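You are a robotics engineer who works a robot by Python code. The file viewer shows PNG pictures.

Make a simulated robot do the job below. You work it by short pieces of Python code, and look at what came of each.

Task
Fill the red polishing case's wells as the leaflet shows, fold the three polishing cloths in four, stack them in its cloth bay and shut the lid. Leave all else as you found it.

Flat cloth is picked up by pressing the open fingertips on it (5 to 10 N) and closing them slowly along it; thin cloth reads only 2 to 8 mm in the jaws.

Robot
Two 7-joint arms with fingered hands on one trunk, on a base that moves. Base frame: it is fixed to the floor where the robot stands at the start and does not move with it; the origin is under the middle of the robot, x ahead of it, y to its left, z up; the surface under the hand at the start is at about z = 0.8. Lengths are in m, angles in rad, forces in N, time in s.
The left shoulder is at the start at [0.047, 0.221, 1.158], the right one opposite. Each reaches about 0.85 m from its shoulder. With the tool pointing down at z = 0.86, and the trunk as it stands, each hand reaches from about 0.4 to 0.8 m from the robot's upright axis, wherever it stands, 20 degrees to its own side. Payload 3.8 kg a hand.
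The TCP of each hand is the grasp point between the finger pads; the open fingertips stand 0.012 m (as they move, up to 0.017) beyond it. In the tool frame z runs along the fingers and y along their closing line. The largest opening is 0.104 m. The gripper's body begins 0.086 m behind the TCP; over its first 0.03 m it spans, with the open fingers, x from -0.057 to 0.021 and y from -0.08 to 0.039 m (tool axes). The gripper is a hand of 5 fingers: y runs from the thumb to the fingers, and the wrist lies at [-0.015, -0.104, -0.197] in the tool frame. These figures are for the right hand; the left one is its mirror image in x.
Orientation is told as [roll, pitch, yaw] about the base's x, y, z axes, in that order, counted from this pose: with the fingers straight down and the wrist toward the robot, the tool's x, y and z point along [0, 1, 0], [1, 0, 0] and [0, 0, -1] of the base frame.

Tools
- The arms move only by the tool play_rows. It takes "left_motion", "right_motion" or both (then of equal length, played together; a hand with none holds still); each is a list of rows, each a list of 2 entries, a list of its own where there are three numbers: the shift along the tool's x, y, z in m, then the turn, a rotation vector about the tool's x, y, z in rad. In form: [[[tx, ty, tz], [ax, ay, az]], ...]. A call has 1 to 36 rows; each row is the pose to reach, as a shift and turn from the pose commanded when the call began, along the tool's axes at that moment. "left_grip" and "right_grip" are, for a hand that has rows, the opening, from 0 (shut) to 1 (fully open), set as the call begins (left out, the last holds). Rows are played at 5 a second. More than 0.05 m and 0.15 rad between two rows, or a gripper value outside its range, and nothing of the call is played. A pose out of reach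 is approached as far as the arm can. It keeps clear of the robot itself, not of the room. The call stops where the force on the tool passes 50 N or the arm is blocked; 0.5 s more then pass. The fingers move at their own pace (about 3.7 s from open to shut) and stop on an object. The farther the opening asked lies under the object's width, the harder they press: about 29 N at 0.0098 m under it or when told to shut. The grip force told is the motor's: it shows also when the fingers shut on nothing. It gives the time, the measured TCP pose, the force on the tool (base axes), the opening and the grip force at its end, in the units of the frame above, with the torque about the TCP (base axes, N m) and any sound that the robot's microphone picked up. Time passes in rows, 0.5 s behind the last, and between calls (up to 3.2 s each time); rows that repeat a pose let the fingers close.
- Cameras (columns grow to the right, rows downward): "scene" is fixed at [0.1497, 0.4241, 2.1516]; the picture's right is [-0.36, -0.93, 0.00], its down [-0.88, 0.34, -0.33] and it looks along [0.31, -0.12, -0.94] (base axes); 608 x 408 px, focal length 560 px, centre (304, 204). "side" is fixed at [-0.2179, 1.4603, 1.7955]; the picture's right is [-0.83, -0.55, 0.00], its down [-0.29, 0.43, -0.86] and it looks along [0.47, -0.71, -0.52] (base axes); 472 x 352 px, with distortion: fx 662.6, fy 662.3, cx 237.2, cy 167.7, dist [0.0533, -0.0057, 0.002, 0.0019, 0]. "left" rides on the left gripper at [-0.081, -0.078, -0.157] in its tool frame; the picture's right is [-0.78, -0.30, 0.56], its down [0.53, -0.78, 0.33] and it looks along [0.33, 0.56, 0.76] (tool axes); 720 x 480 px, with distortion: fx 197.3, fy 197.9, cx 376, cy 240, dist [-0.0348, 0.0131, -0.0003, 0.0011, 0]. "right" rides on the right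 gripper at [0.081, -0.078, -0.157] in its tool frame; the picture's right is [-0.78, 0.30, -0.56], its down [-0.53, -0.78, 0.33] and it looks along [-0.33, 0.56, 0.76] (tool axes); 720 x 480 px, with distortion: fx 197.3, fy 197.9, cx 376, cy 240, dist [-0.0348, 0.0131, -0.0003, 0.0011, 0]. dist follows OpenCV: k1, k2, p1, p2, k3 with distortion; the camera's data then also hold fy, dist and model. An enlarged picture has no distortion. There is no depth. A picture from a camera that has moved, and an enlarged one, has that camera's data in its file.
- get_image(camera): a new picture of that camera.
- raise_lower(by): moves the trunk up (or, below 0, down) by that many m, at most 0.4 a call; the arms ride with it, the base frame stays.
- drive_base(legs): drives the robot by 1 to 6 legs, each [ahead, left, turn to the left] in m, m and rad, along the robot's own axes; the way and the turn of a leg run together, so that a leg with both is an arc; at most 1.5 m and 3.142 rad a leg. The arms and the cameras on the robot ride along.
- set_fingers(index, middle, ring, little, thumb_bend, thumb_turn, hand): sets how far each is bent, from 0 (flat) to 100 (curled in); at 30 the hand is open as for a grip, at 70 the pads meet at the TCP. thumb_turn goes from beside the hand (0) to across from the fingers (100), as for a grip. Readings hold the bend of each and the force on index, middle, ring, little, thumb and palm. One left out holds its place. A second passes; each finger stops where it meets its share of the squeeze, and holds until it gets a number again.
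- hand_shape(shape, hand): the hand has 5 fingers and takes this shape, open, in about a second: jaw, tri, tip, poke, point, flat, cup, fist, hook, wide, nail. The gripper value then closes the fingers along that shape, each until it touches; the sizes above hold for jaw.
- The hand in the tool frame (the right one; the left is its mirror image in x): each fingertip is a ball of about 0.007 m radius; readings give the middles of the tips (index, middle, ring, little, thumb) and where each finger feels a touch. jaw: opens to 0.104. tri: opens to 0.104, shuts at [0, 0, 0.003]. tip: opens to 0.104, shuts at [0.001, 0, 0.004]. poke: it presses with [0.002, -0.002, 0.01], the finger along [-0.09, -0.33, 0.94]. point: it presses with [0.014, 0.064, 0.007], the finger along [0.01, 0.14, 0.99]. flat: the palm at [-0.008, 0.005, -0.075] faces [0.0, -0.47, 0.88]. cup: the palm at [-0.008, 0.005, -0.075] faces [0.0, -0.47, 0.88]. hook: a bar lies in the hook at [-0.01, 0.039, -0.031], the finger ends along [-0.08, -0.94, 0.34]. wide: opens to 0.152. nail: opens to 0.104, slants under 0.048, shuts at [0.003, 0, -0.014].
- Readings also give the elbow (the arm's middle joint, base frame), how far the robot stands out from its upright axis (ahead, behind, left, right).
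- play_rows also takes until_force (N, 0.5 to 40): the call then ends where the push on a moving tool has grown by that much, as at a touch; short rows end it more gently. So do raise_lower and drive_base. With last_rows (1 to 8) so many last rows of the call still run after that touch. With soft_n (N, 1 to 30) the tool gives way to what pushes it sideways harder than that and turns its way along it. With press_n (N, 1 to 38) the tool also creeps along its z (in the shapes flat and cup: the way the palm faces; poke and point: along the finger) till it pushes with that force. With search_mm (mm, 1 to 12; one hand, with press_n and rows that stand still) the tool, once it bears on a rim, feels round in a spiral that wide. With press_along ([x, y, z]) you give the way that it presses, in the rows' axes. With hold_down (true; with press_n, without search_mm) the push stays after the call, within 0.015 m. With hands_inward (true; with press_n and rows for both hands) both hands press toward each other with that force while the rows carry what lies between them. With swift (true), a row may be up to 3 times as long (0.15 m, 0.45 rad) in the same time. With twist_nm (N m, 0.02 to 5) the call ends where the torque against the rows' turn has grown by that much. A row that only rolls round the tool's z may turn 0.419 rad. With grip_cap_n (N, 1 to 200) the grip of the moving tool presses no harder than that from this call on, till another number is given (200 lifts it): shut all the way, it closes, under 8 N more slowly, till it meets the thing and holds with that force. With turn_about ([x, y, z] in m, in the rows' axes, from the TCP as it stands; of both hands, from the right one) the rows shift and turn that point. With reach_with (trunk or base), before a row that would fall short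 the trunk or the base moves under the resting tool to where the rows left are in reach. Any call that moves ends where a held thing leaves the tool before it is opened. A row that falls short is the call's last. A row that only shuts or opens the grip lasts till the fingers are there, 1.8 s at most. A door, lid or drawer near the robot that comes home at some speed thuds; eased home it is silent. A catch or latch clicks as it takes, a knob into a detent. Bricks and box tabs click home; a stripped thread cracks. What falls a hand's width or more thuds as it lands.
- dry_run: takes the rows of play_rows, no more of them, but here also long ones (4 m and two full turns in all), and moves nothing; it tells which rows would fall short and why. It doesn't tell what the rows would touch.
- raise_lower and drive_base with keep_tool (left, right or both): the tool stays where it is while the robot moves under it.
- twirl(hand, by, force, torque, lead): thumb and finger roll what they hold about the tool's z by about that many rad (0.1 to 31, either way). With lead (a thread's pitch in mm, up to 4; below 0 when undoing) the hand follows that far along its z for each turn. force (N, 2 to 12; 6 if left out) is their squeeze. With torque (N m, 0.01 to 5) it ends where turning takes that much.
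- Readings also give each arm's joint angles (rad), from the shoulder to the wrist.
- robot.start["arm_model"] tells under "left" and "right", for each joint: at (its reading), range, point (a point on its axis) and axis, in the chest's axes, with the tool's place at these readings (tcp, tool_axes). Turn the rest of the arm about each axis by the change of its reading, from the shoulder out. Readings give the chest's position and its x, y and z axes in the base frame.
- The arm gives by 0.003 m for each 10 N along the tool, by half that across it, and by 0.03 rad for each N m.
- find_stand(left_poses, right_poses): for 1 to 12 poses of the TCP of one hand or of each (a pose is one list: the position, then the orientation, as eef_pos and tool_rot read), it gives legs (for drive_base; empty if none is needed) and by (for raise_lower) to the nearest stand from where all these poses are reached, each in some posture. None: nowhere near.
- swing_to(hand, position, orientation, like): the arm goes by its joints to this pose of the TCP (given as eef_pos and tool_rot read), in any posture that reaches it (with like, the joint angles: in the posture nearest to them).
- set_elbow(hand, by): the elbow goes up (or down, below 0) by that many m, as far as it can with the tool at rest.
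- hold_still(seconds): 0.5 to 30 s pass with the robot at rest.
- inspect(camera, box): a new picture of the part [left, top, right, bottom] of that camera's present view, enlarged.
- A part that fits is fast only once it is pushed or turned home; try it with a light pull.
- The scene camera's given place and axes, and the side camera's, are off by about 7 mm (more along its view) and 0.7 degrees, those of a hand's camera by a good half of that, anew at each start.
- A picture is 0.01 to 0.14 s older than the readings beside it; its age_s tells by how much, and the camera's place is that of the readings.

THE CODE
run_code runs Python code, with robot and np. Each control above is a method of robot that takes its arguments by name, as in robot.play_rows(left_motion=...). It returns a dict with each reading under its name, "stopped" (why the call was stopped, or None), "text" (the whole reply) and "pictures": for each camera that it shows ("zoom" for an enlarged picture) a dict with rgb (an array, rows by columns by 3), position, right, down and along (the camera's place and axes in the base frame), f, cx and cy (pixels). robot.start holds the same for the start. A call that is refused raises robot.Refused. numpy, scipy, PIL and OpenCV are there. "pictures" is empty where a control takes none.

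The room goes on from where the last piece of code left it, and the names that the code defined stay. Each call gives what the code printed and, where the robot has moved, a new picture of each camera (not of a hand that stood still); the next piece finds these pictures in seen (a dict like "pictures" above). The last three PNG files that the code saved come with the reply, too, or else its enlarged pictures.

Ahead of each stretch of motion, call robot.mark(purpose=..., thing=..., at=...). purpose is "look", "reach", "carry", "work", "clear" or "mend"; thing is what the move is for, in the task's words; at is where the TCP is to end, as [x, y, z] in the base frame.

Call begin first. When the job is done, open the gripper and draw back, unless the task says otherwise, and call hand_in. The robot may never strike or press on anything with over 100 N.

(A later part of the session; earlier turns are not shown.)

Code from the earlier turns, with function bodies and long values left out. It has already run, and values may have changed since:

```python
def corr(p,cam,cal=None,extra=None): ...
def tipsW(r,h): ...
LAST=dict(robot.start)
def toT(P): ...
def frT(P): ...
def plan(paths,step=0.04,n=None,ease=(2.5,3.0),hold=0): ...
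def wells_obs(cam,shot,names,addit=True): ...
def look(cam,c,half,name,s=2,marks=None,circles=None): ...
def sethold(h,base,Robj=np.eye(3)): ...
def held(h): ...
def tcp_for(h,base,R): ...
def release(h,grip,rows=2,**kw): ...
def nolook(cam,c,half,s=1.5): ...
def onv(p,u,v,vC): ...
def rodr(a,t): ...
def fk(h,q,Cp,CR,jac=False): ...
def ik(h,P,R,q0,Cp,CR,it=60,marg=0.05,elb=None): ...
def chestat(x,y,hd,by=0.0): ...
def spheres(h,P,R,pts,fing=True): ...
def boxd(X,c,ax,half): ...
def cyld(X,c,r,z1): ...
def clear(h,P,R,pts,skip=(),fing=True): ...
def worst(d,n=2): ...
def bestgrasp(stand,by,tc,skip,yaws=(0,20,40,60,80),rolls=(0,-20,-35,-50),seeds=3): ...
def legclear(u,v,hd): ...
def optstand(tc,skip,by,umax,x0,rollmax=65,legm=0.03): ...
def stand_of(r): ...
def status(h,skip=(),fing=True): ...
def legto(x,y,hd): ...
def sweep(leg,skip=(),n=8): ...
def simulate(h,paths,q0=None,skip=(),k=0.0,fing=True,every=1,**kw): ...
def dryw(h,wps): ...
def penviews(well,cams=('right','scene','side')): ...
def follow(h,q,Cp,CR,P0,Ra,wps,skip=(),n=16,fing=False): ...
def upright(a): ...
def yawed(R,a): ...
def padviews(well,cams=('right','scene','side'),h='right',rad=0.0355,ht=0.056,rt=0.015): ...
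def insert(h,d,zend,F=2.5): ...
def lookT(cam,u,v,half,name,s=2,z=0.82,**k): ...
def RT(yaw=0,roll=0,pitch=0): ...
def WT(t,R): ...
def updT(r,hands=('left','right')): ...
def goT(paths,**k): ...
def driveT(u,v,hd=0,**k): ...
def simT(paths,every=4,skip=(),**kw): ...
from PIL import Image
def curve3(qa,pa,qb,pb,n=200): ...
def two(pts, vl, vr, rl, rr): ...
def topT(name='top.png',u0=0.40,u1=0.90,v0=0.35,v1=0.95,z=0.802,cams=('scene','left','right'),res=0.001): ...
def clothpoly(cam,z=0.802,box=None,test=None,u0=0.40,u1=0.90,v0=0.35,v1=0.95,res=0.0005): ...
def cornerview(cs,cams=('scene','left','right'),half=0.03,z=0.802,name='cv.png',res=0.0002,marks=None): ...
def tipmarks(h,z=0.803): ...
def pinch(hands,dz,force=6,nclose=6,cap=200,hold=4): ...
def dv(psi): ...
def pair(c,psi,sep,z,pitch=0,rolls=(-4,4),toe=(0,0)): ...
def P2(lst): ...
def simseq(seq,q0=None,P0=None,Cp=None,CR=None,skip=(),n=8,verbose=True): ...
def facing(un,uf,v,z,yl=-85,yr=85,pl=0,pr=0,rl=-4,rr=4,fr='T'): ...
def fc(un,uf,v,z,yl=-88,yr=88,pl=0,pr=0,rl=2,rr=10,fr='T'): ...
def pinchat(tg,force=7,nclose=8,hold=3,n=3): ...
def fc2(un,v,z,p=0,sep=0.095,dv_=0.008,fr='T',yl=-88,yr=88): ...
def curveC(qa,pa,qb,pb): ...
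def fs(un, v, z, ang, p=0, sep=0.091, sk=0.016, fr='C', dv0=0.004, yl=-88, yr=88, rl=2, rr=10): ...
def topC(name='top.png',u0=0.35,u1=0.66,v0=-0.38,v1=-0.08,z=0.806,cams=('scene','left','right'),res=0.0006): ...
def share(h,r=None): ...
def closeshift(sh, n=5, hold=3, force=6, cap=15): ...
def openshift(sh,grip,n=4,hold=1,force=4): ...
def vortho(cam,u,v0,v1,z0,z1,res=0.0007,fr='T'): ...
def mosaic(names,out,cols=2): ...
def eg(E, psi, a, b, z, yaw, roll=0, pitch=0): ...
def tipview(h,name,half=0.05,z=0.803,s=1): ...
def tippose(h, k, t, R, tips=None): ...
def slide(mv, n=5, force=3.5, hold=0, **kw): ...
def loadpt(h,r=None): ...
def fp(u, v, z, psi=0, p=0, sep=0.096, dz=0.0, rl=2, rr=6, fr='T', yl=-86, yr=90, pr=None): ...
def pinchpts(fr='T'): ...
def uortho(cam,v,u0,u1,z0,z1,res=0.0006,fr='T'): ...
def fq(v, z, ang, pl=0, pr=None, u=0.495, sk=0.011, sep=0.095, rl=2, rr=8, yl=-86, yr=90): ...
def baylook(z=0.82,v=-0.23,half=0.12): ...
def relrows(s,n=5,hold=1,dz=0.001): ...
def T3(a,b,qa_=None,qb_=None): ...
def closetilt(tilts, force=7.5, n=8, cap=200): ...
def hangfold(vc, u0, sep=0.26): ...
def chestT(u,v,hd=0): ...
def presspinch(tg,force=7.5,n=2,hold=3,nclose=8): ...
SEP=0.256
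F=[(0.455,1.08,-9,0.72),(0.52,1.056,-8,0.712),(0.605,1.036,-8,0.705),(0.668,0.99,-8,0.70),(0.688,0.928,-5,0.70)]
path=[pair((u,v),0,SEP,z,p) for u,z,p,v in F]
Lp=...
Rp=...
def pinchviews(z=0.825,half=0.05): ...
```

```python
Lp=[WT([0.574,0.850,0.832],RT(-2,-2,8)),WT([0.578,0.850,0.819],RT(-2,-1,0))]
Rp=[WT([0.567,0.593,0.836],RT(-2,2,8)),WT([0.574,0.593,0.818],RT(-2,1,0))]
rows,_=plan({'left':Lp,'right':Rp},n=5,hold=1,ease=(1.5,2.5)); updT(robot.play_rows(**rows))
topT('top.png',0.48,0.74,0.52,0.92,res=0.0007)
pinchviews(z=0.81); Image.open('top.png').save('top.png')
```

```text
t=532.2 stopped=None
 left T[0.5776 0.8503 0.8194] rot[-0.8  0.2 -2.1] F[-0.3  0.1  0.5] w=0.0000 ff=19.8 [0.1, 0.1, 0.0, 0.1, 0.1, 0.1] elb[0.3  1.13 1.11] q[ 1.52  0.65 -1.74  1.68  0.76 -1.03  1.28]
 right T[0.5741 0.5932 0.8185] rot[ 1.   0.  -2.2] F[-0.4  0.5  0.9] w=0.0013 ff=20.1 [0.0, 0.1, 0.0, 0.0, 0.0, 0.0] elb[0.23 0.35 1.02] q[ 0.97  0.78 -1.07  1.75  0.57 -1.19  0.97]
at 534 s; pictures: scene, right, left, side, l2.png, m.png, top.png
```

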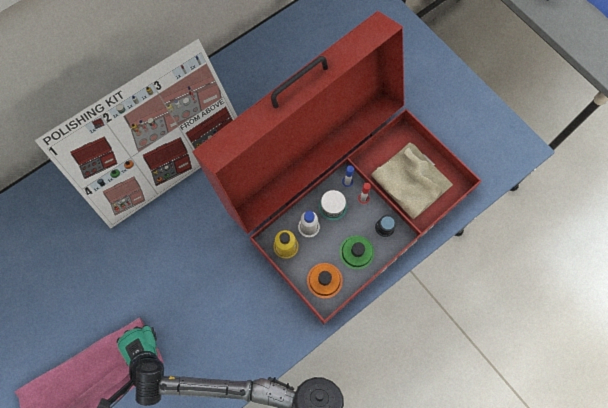

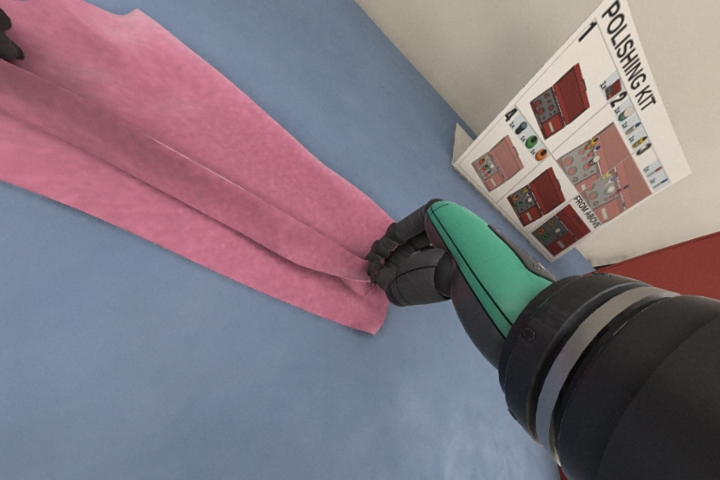

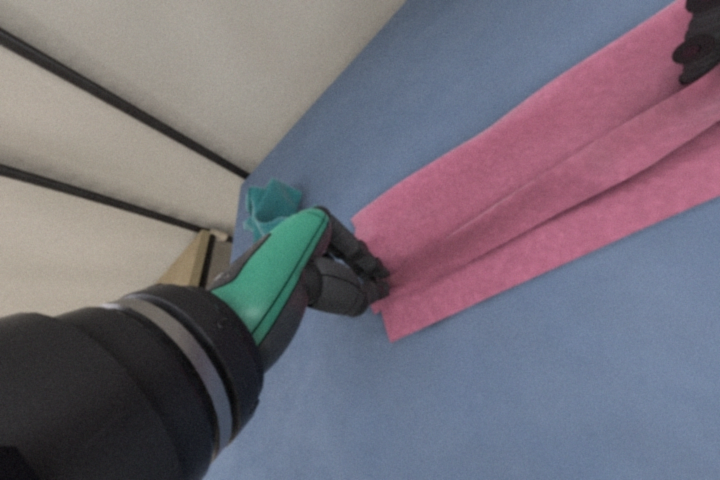

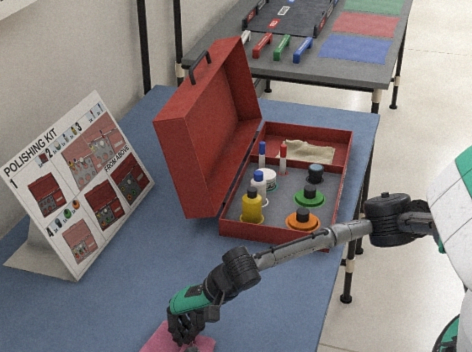

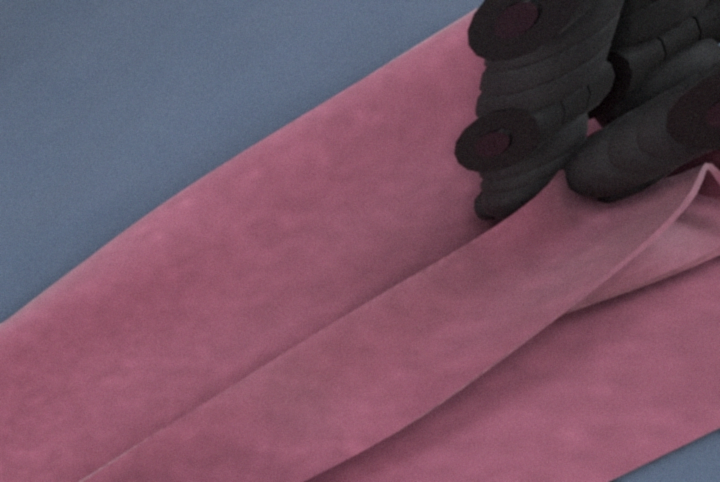

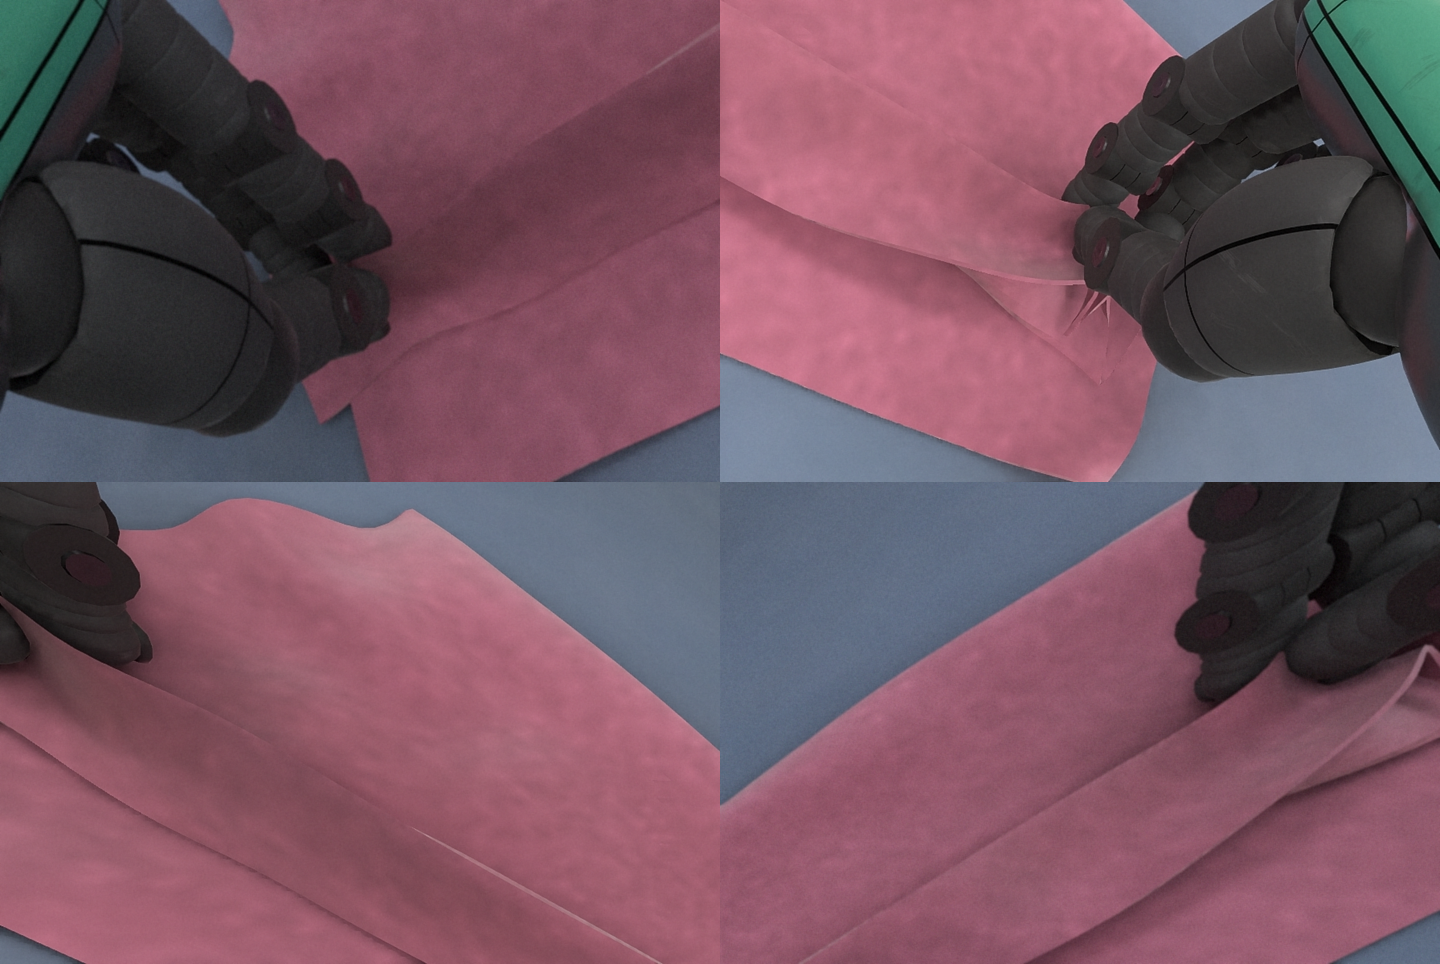

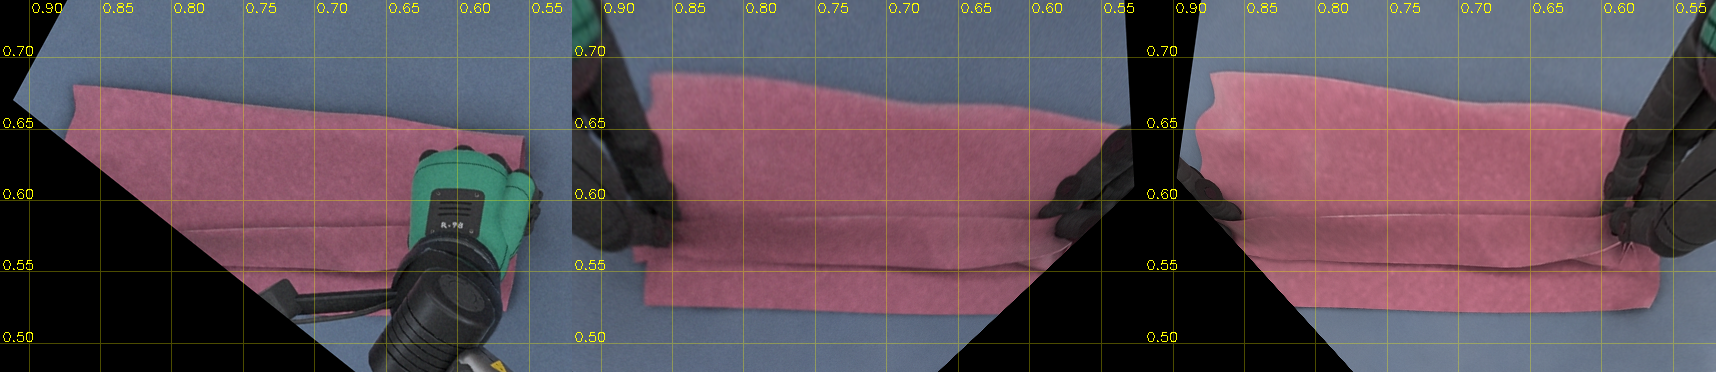

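```python
robot.mark(purpose='mend',thing='pink polishing cloth, square the first fold',at=frT([0.572,0.838,0.835]).tolist())
def two(u,z,p,vr,du=0.007,sep=0.26,rl=3): return (WT([u+du,vr+sep,z],RT(-2,-rl,p)),WT([u,vr,z],RT(-2,rl,p)))
up=[two(0.585,0.865,0,0.586),two(0.635,0.912,-3,0.575),two(0.69,0.922,-5,0.571)]
back=[two(0.652,0.912,0,0.572),two(0.612,0.888,5,0.575),two(0.58,0.856,9,0.577),two(0.566,0.838,8,0.578)]
simT(P2(up+back),step=0.022)
goT(P2(up),step=0.025); goT(P2(back),step=0.022,hold=1)
topT('top.png',0.48,0.74,0.52,0.92,res=0.0007)
pinchviews(z=0.82); Image.open('top.png').save('top.png')
```

```text
sim rows 18 err 0.000 room (0.072, 'right', 0, 'table', 'hand') hands (0.041, 0, 'cam', 'cam') {'left': array([ 1.55,  0.61, -1.69,  1.6 ,  1.  , -1.08,  1.15]), 'right': array([ 1.02,  0.79, -1.01,  1.71,  0.79, -1.28,  0.84])}
t=536.9 stopped=None
 left T[0.6966 0.8308 0.9221] rot[-3.  -5.2 -1.4] F[-0.3 -0.   0.1] w=0.0000 ff=19.9 [0.0, 0.1, 0.0, 0.1, 0.0, 0.0] elb[0.33 1.08 1.14] q[ 1.64  0.43 -1.62  1.23  0.98 -0.96  1.  ]
 right T[0.6906 0.5712 0.9218] rot[ 2.9 -4.8 -2. ] F[-0.5  0.4  0. ] w=0.0013 ff=19.8 [0.0, 0.1, 0.0, 0.0, 0.1, 0.0] elb[0.28 0.39 1.06] q[ 1.24  0.61 -0.98  1.35  0.73 -1.15  0.69]
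t=539.6 stopped=None
 left T[0.5734 0.8383 0.838 ] rot[-3.2  8.2 -2.6] F[-0.2  0.1  0.1] w=0.0000 ff=20.0 [0.0, 0.0, 0.0, 0.1, 0.1, 0.0] elb[0.3  1.12 1.12] q[ 1.56  0.61 -1.7   1.6   1.01 -1.07  1.14]
 right T[0.5658 0.5787 0.8375] rot[ 3.2  7.8 -1.7] F[-0.1  0.4 -0.1] w=0.0013 ff=20.2 [0.1, 0.1, 0.1, 0.1, 0.1, 0.0] elb[0.23 0.35 1.03] q[ 1.03  0.8  -1.02  1.71  0.79 -1.27  0.86]
at 542 s; pictures: scene, right, left, side, l2.png, m.png, top.png
```

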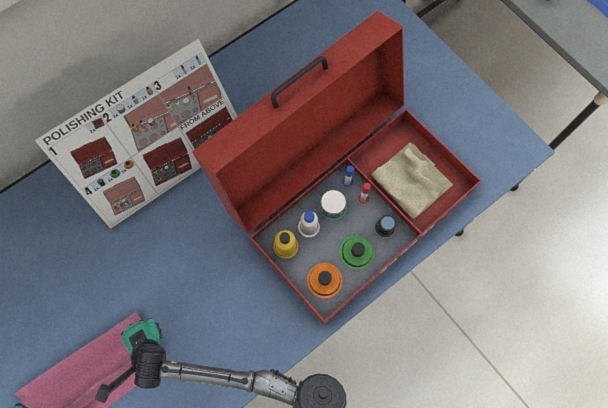

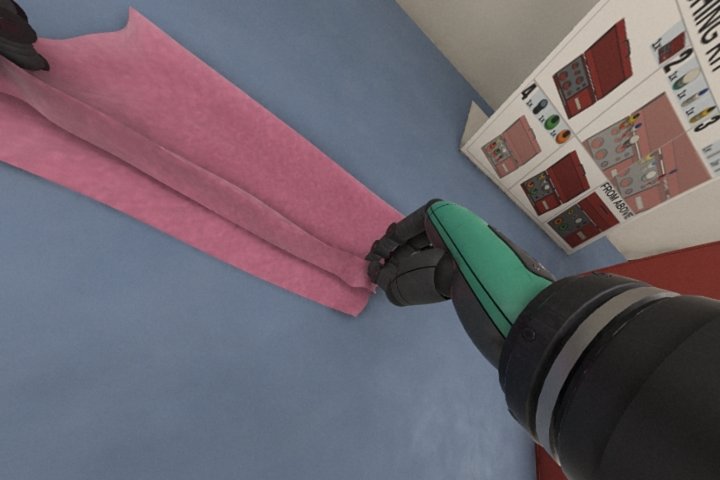

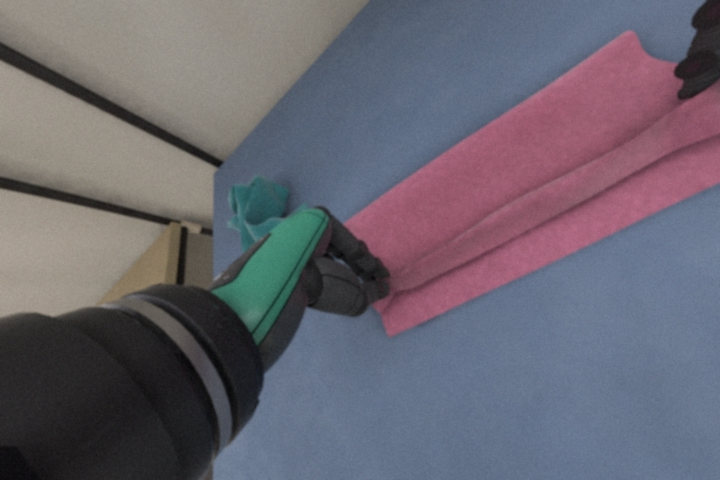

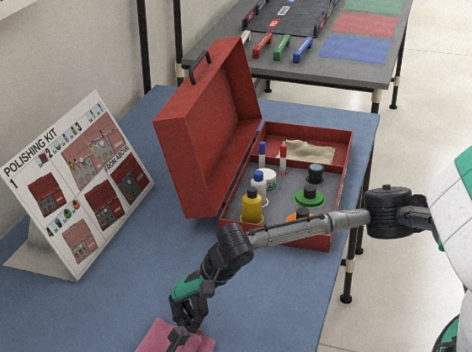

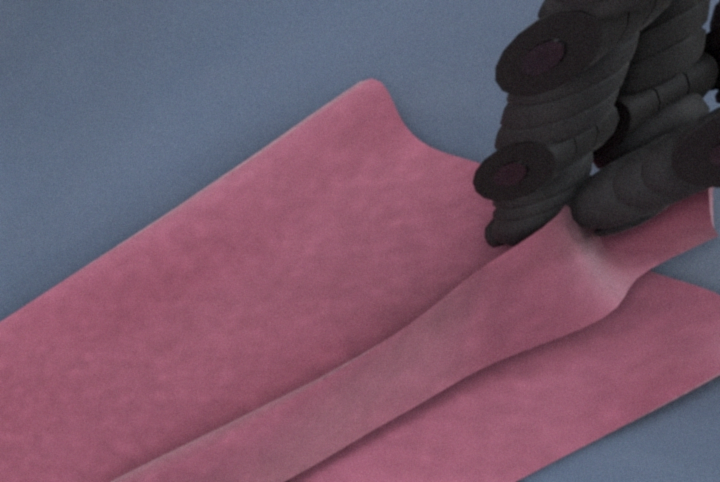

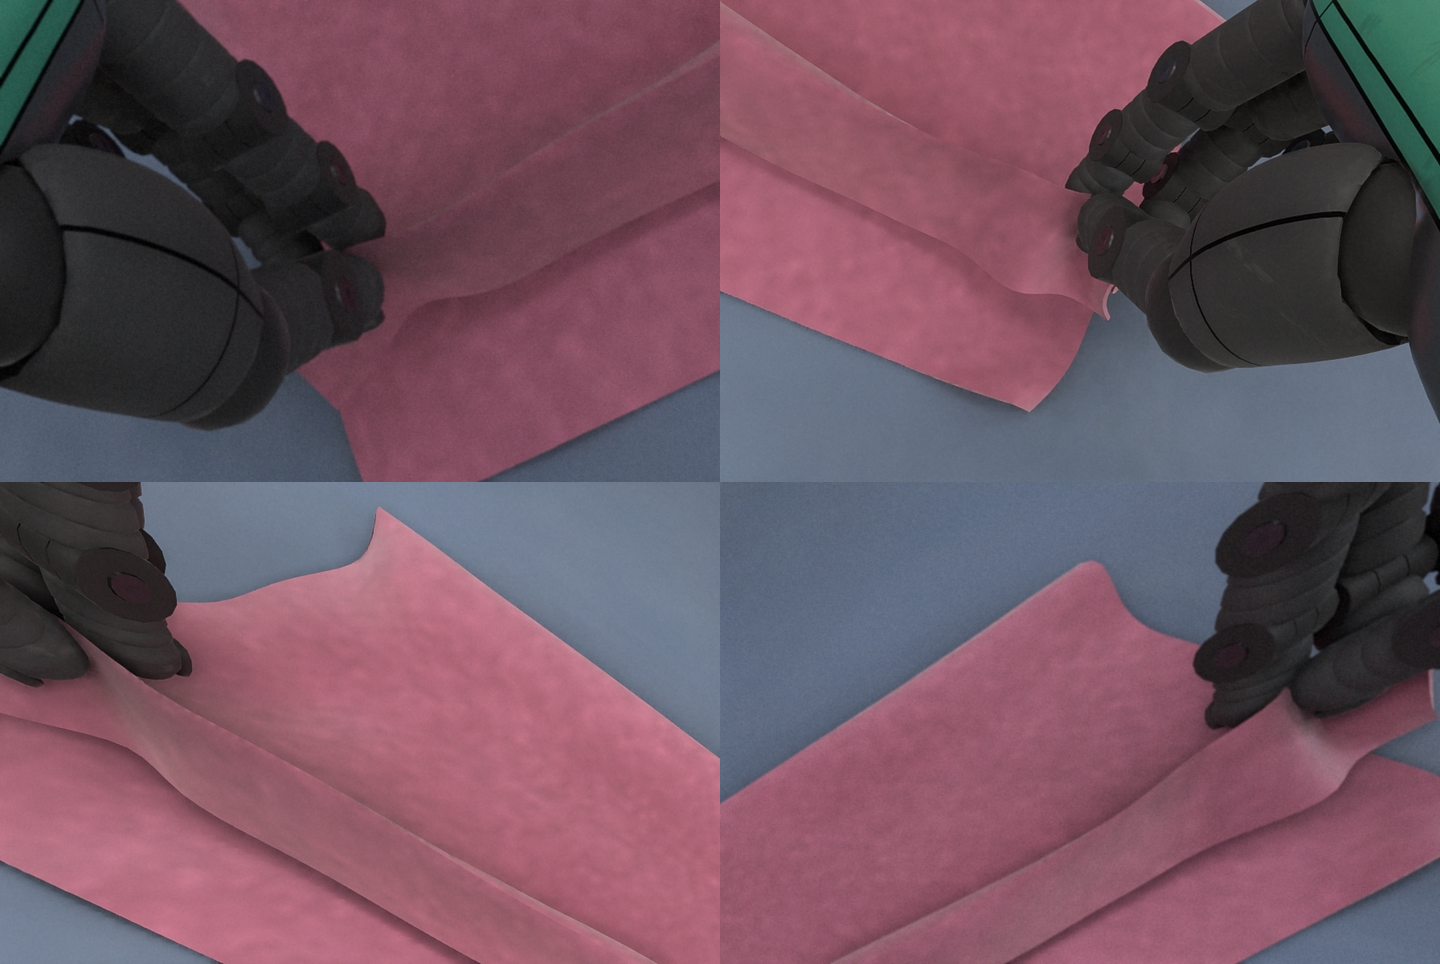

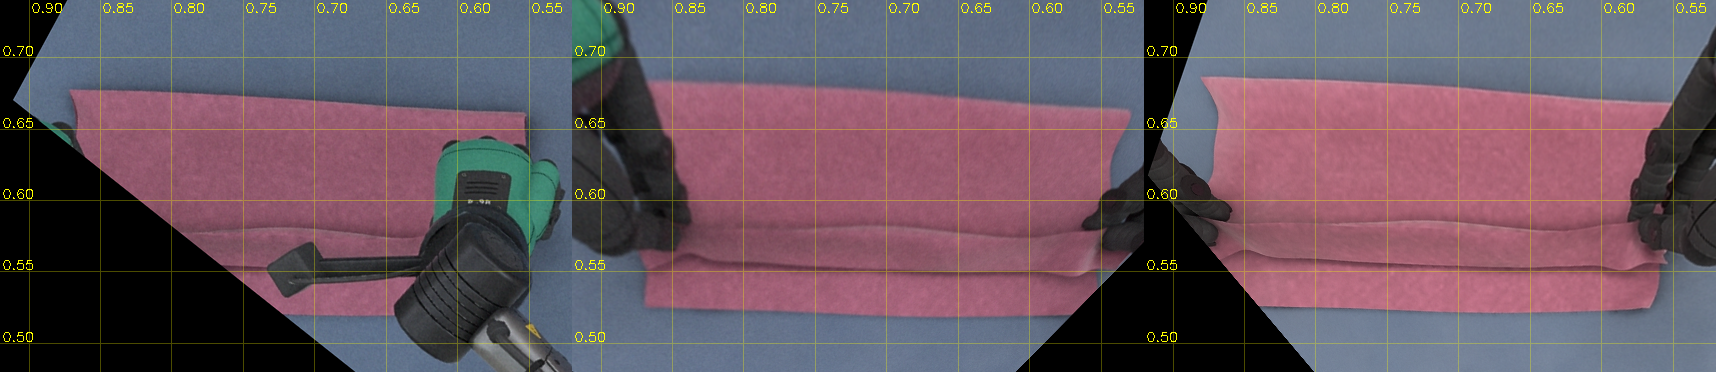

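```python
robot.mark(purpose='clear',thing='pink polishing cloth',at=frT([0.55,0.594,0.817]).tolist())
rows,_=plan({'left':[WT([0.572,0.839,0.8175],RT(-2,-1,-1.5))],'right':[WT([0.565,0.579,0.8165],RT(-2,1,-1.5))]},n=3,hold=2,ease=(1.0,2.0))
updT(robot.play_rows(**rows,press_n=4))
Lr=[[[0,-0.016*min(1,(i+1)/4),0],[0,0,0]] for i in range(7)]
Rr=[[[0.016*max(0,(i-3)/3),-0.016*min(1,(i+1)/4),0],[0,0,0]] for i in range(7)]
updT(robot.play_rows(left_motion=Lr,right_motion=Rr,left_grip=0.33,right_grip=0.33,press_n=4)); loadpt('left'); loadpt('right')
topT('top.png',0.48,0.74,0.52,0.92,res=0.0007)
pinchviews(z=0.81); Image.open('top.png').save('top.png')
```

```text
t=542.9 stopped=None
 left T[0.5719 0.8392 0.8163] rot[-1.  -1.7 -2.2] F[-0.1  0.1  3.5] w=0.0000 ff=20.0 [0.0, 0.0, 0.0, 0.0, 0.1, 0.0] elb[0.3  1.13 1.1 ] q[ 1.51  0.64 -1.75  1.71  0.69 -1.04  1.35]
 right T[0.5643 0.5793 0.8165] rot[ 0.9 -1.4 -2.2] F[0.3 0.6 3.5] w=0.0013 ff=20.0 [0.0, 0.0, 0.0, 0.0, 0.1, 0.0] elb[0.22 0.34 1.02] q[ 0.94  0.84 -1.06  1.81  0.55 -1.17  0.99]
  * left_mean force: [-0.1, 0.13, 3.34]
  * right_mean force: [-0.08, 1.02, 2.81]
t=544.8 stopped=None
 left T[0.5551 0.8406 0.8147] rot[-0.9 -1.6 -2.2] F[0.2 0.2 1.1] w=0.0274 ff=3.0 [0.1, 0.1, 0.0, 0.1, 0.0, 0.0] elb[0.29 1.14 1.1 ] q[ 1.5   0.67 -1.75  1.77  0.66 -1.07  1.38]
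 right T[0.5497 0.5947 0.8142] rot[ 0.8 -1.4 -2.2] F[ 0.1 -0.8  4.4] w=0.0353 ff=0.0 [0.1, 0.1, 0.0, 0.1, 0.0, 0.0] elb[0.21 0.34 1.01] q[ 0.92  0.83 -1.07  1.86  0.5  -1.21  1.03]
left Fz 1.1  load at x -0.0173 y 0.0223  finger share 1.13
right Fz 4.4  load at x -0.0143 y -0.0022  finger share 0.45
at 545 s; pictures: scene, right, left, side, l2.png, m.png, top.png
```

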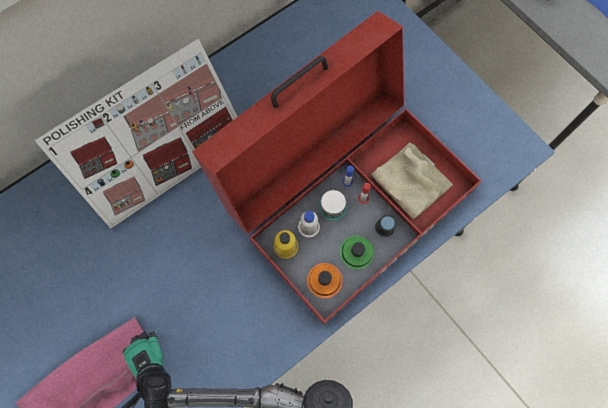

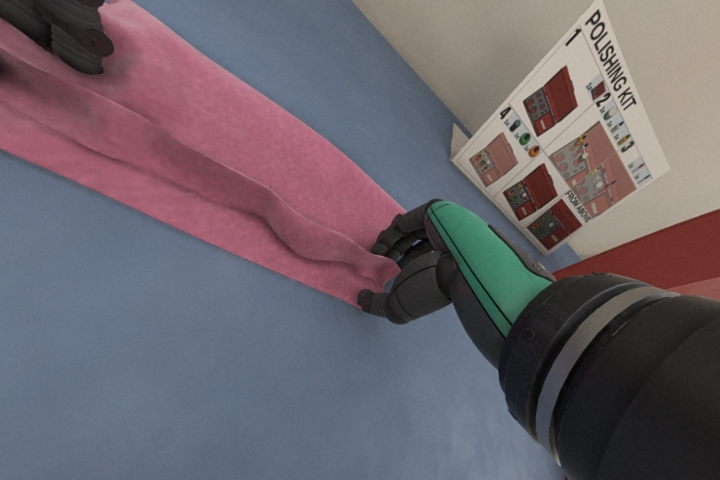

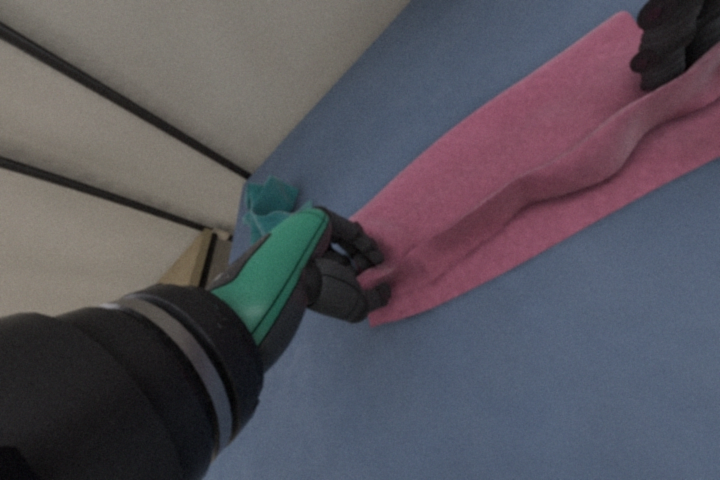

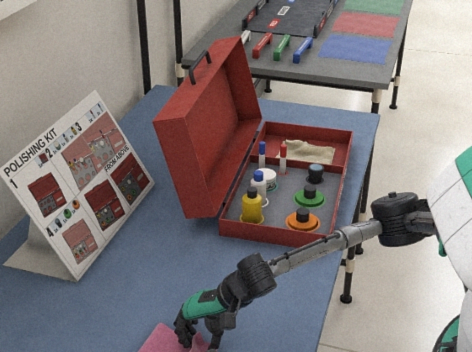

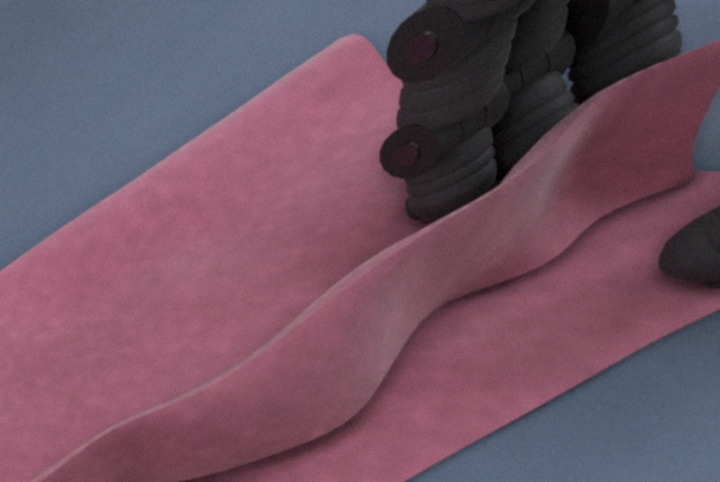

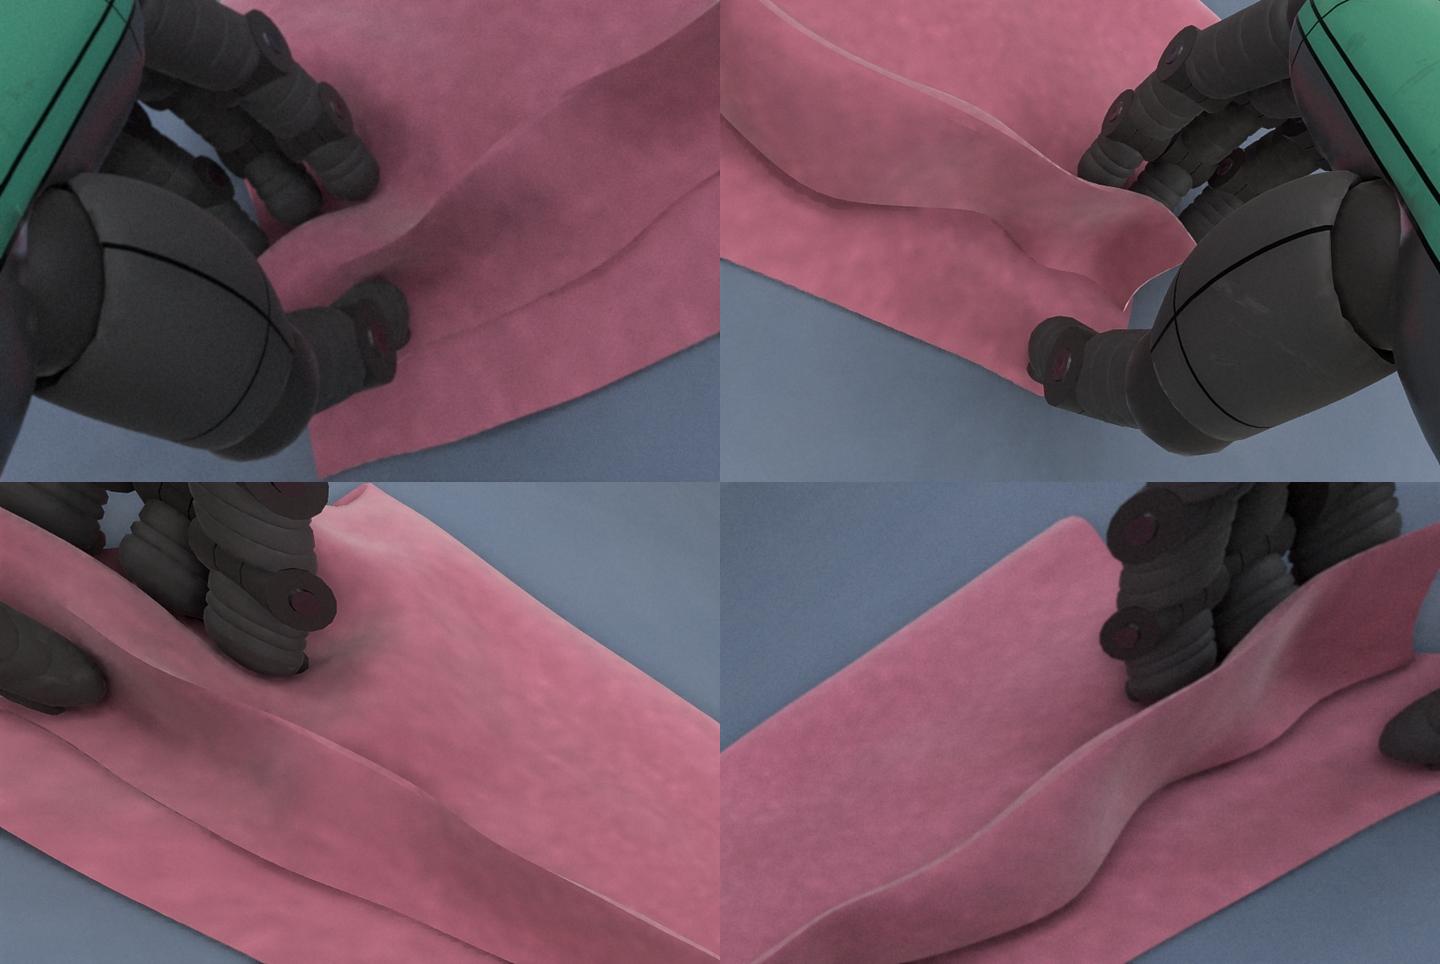

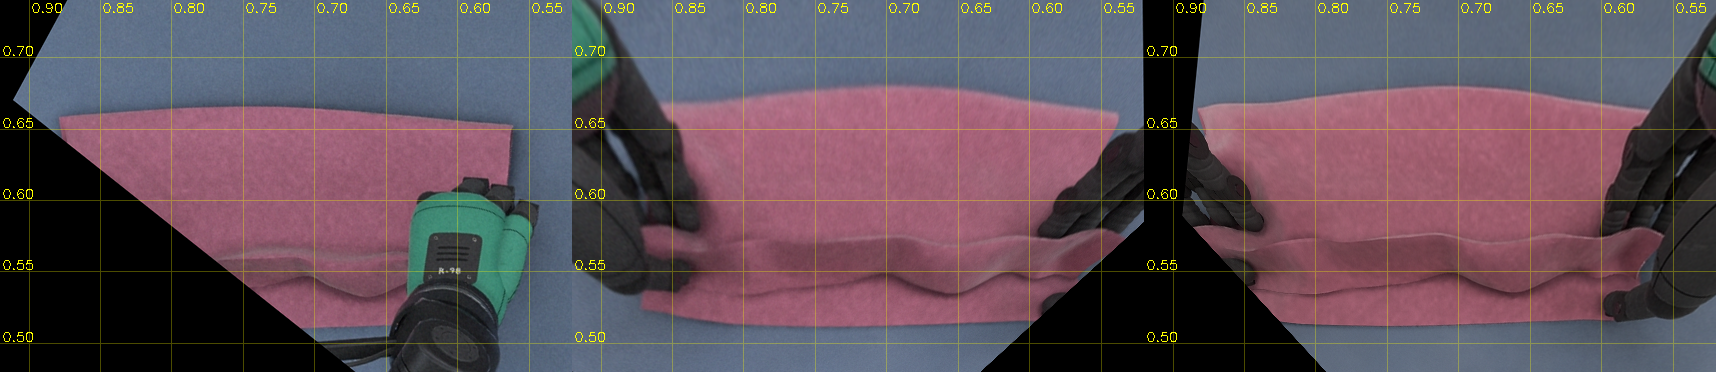

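```python
topT('top.png',0.42,0.78,0.48,0.96,z=0.803,res=0.001)
for c in ('left','right'):
    Image.fromarray(robot.get_image(camera=c)['pictures'][c]['rgb']).save(c[0]+'.png')
lookT('side',0.59,0.72,0.2,'s.png',s=1.5,z=0.81)
mosaic(['l.png','r.png'],'m.png')
updT(LAST)
```

```text
t=544.8 stopped=None
 left T[0.5551 0.8406 0.8147] rot[-0.9 -1.6 -2.2] F[0.2 0.2 1.1] w=0.0274 ff=3.0 [0.1, 0.1, 0.0, 0.1, 0.0, 0.0] elb[0.29 1.14 1.1 ] q[ 1.5   0.67 -1.75  1.77  0.66 -1.07  1.38]
 right T[0.5497 0.5947 0.8142] rot[ 0.8 -1.4 -2.2] F[ 0.1 -0.8  4.4] w=0.0353 ff=0.0 [0.1, 0.1, 0.0, 0.1, 0.0, 0.0] elb[0.21 0.34 1.01] q[ 0.92  0.83 -1.07  1.86  0.5  -1.21  1.03]
  * left_mean force: [-0.1, 0.13, 3.34]
  * left_touch: [None, None, None, None, [0.0013, -0.0201, 0.0113]]
  * right_mean force: [-0.08, 1.02, 2.81]
  * the left hand was carried 0.012 m aside: 
  * right_touch: [[0.0082, 0.0125, 0.0049], [-0.0066, 0.0115, 0.0047], None, None, [0.0009, -0.0185, 0.0041]]
at 545 s; pictures: r.png, s.png, m.png
```

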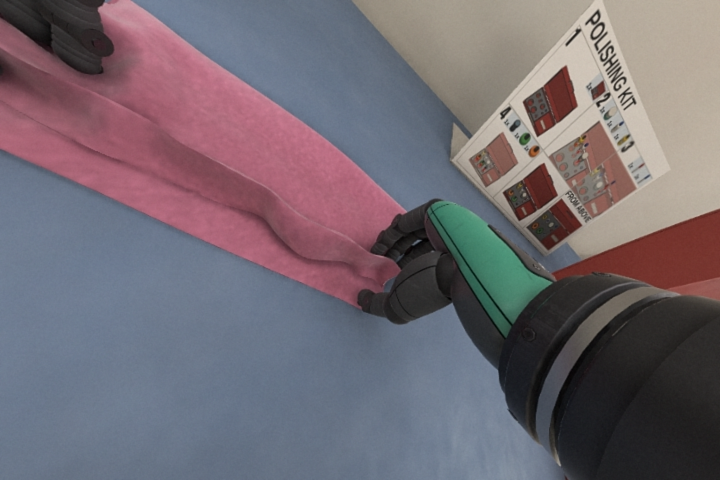

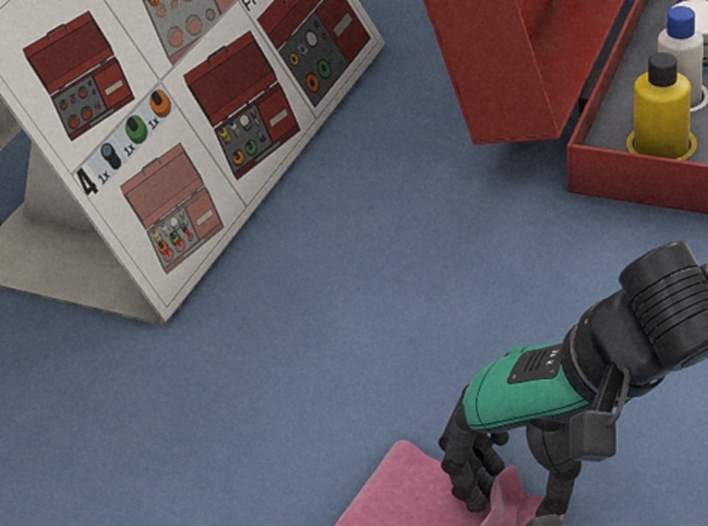

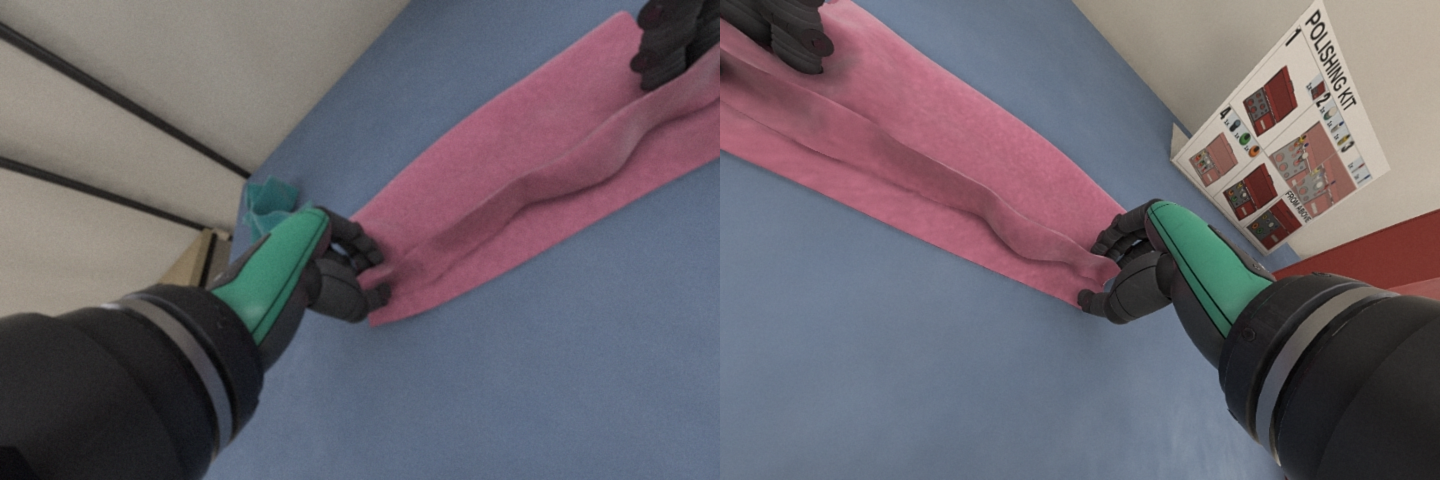

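View /workdir/runs/start0/top.png

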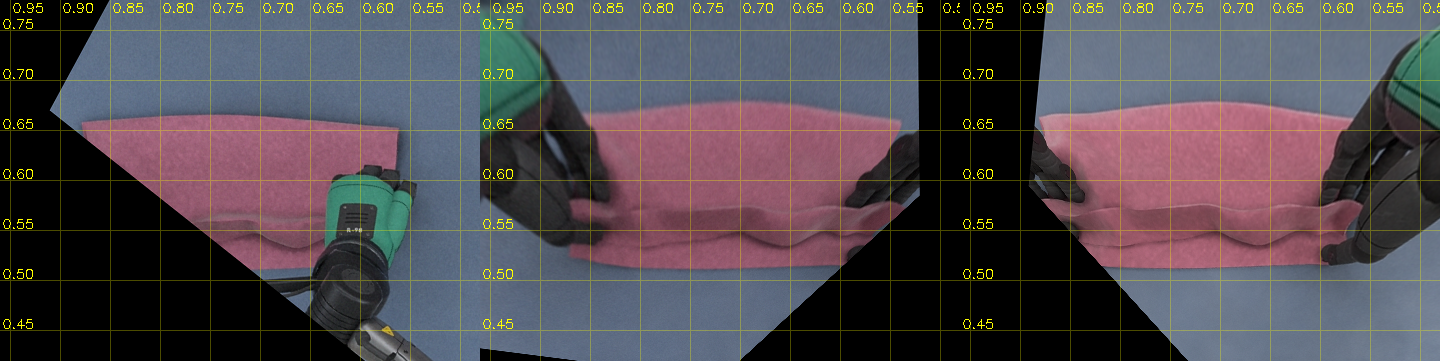

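```python
qa=lookT('left',0.555,0.595,0.06,'l.png',s=1,z=0.81)
qb=lookT('right',0.555,0.60,0.06,'r.png',s=1,z=0.81)
qs=lookT('side',0.57,0.59,0.07,'s.png',s=1.36,z=0.815)
ql=lookT('right',0.555,0.84,0.06,'r2.png',s=1,z=0.81)
mosaic(['l.png','r.png','s.png','r2.png'],'m.png')
for h in ('left','right'): print(h,np.round(toT(tipsW(LAST,h)),4))
```

```text
left [[0.5733 0.834  0.8122]
 [0.579  0.851  0.8115]
 [0.5751 0.8665 0.8146]
 [0.5783 0.882  0.8266]
 [0.5439 0.8412 0.8141]]
right [[0.5752 0.5996 0.8108]
 [0.5739 0.5818 0.8106]
 [0.5738 0.5664 0.8147]
 [0.5751 0.5505 0.826 ]
 [0.5249 0.5946 0.8106]]
at 545 s; pictures: s.png, r2.png, m.png
```

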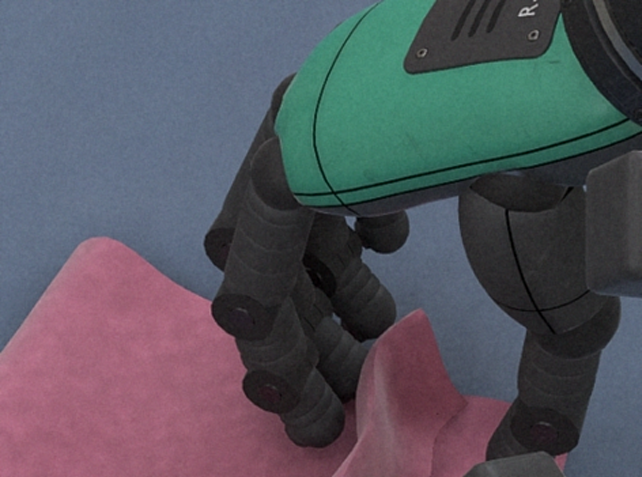

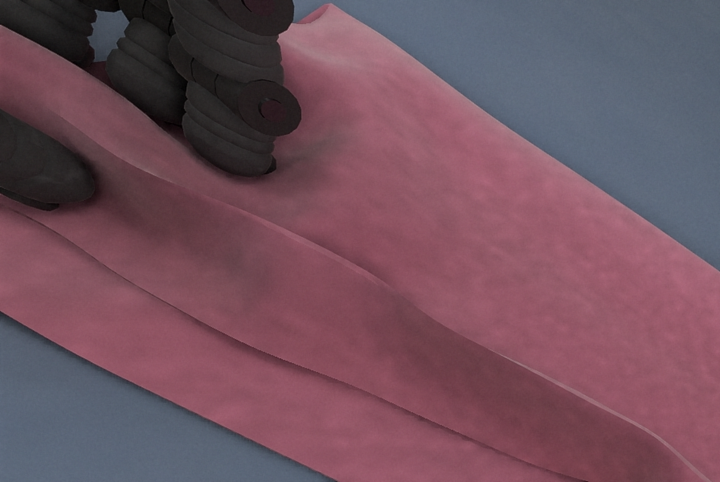

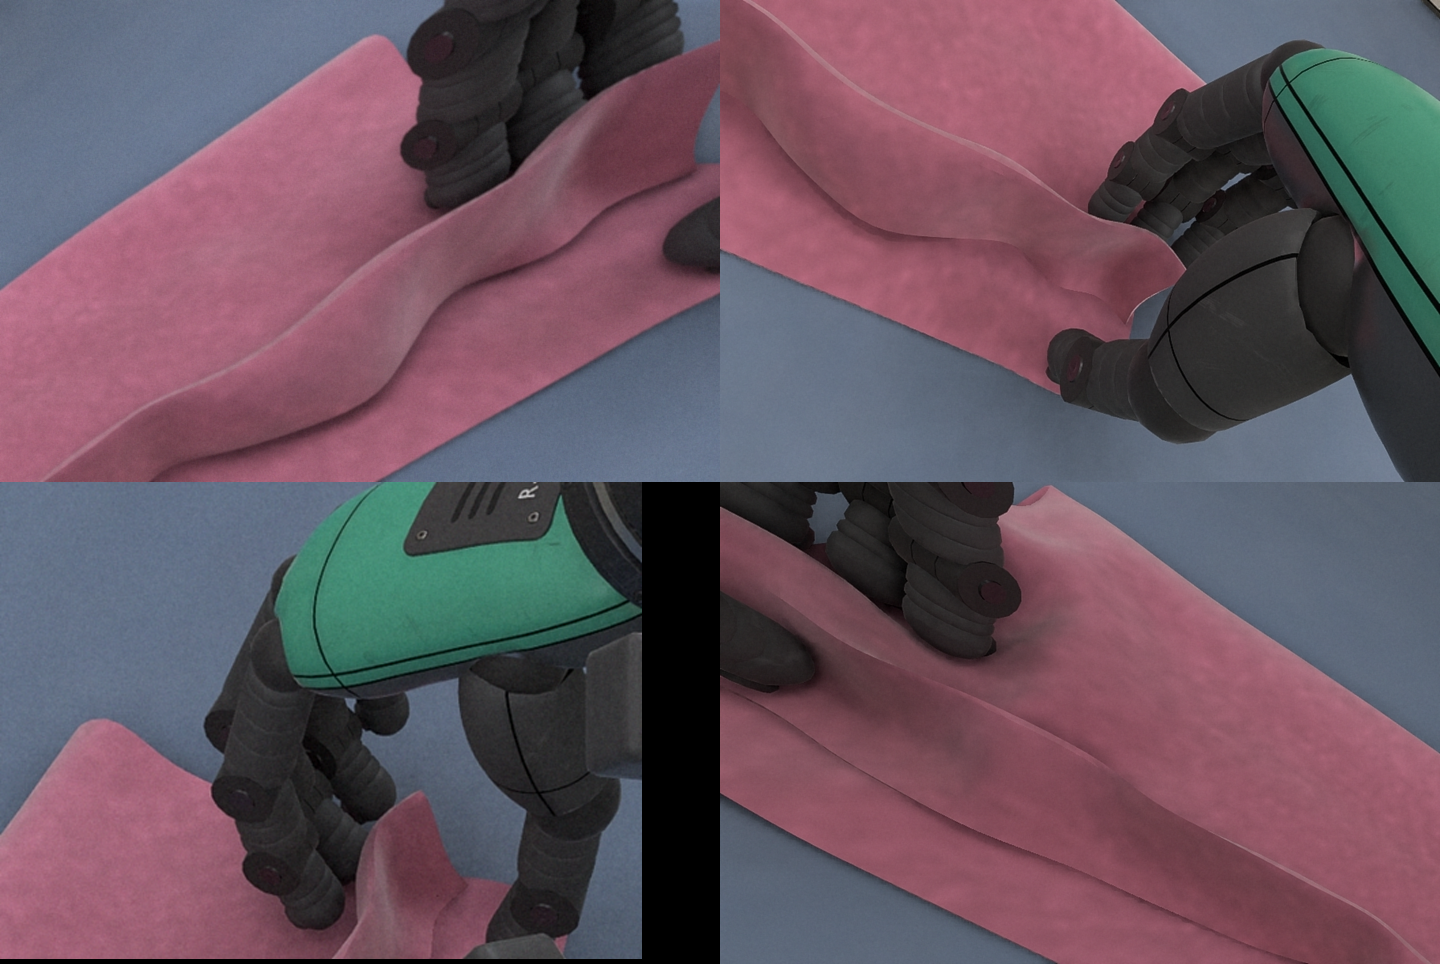

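```python
robot.mark(purpose='work',thing='pink polishing cloth (smooth its hem flat)',at=[float(x) for x in frT([0.54,0.59,0.816])])
pr=[tippose('right',4,[0.531,0.592,0.824],RT(-2,1,-5)),tippose('right',4,[0.552,0.589,0.8255],RT(-2,1,-8)),tippose('right',4,[0.566,0.588,0.8195],RT(-2,1,-10))]
pl=[tippose('left',4,[0.5445,0.8412,0.8155],RT(-2,-1,-10))]
goT({'right':pr,'left':pl},n=7)
qa=lookT('left',0.565,0.595,0.06,'l.png',s=1,z=0.81)
qb=lookT('right',0.565,0.60,0.06,'r.png',s=1,z=0.81)
qs=lookT('side',0.57,0.59,0.07,'s.png',s=1.36,z=0.815)
ql=lookT('right',0.555,0.84,0.06,'r2.png',s=1,z=0.81)
mosaic(['l.png','r.png','s.png','r2.png'],'m.png')
for h in ('left','right'): print(h,np.round(toT(tipsW(LAST,h)),4))
```

```text
t=547.0 stopped=None
 right T[0.5886 0.5889 0.8252] rot[ 1.  -9.7 -2.2] F[-0.3  0.2 -0.1] w=0.0338 ff=0.0 [0.1, 0.0, 0.1, 0.0, 0.0, 0.0] elb[0.22 0.35 1.01] q[ 0.91  0.8  -1.05  1.8   0.37 -1.1   1.06]
 left T[0.5564 0.8396 0.8199] rot[ -0.8 -10.1  -1.7] F[1.1 0.1 6.5] w=0.0363 ff=0.0 [0.0, 0.1, 0.1, 0.0, 0.0, 0.0] elb[0.28 1.15 1.09] q[ 1.45  0.7  -1.76  1.86  0.42 -1.1   1.52]
left [[0.5805 0.8331 0.8201]
 [0.5811 0.85   0.8203]
 [0.5819 0.8664 0.8238]
 [0.5823 0.8823 0.8361]
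 [0.5313 0.8405 0.8134]]
right [[0.6143 0.5938 0.8255]
 [0.6137 0.5785 0.8248]
 [0.6123 0.5607 0.8293]
 [0.6119 0.5448 0.8407]
 [0.5637 0.5896 0.8177]]
at 547 s; pictures: scene, right, left, side, s.png, r2.png, m.png
```

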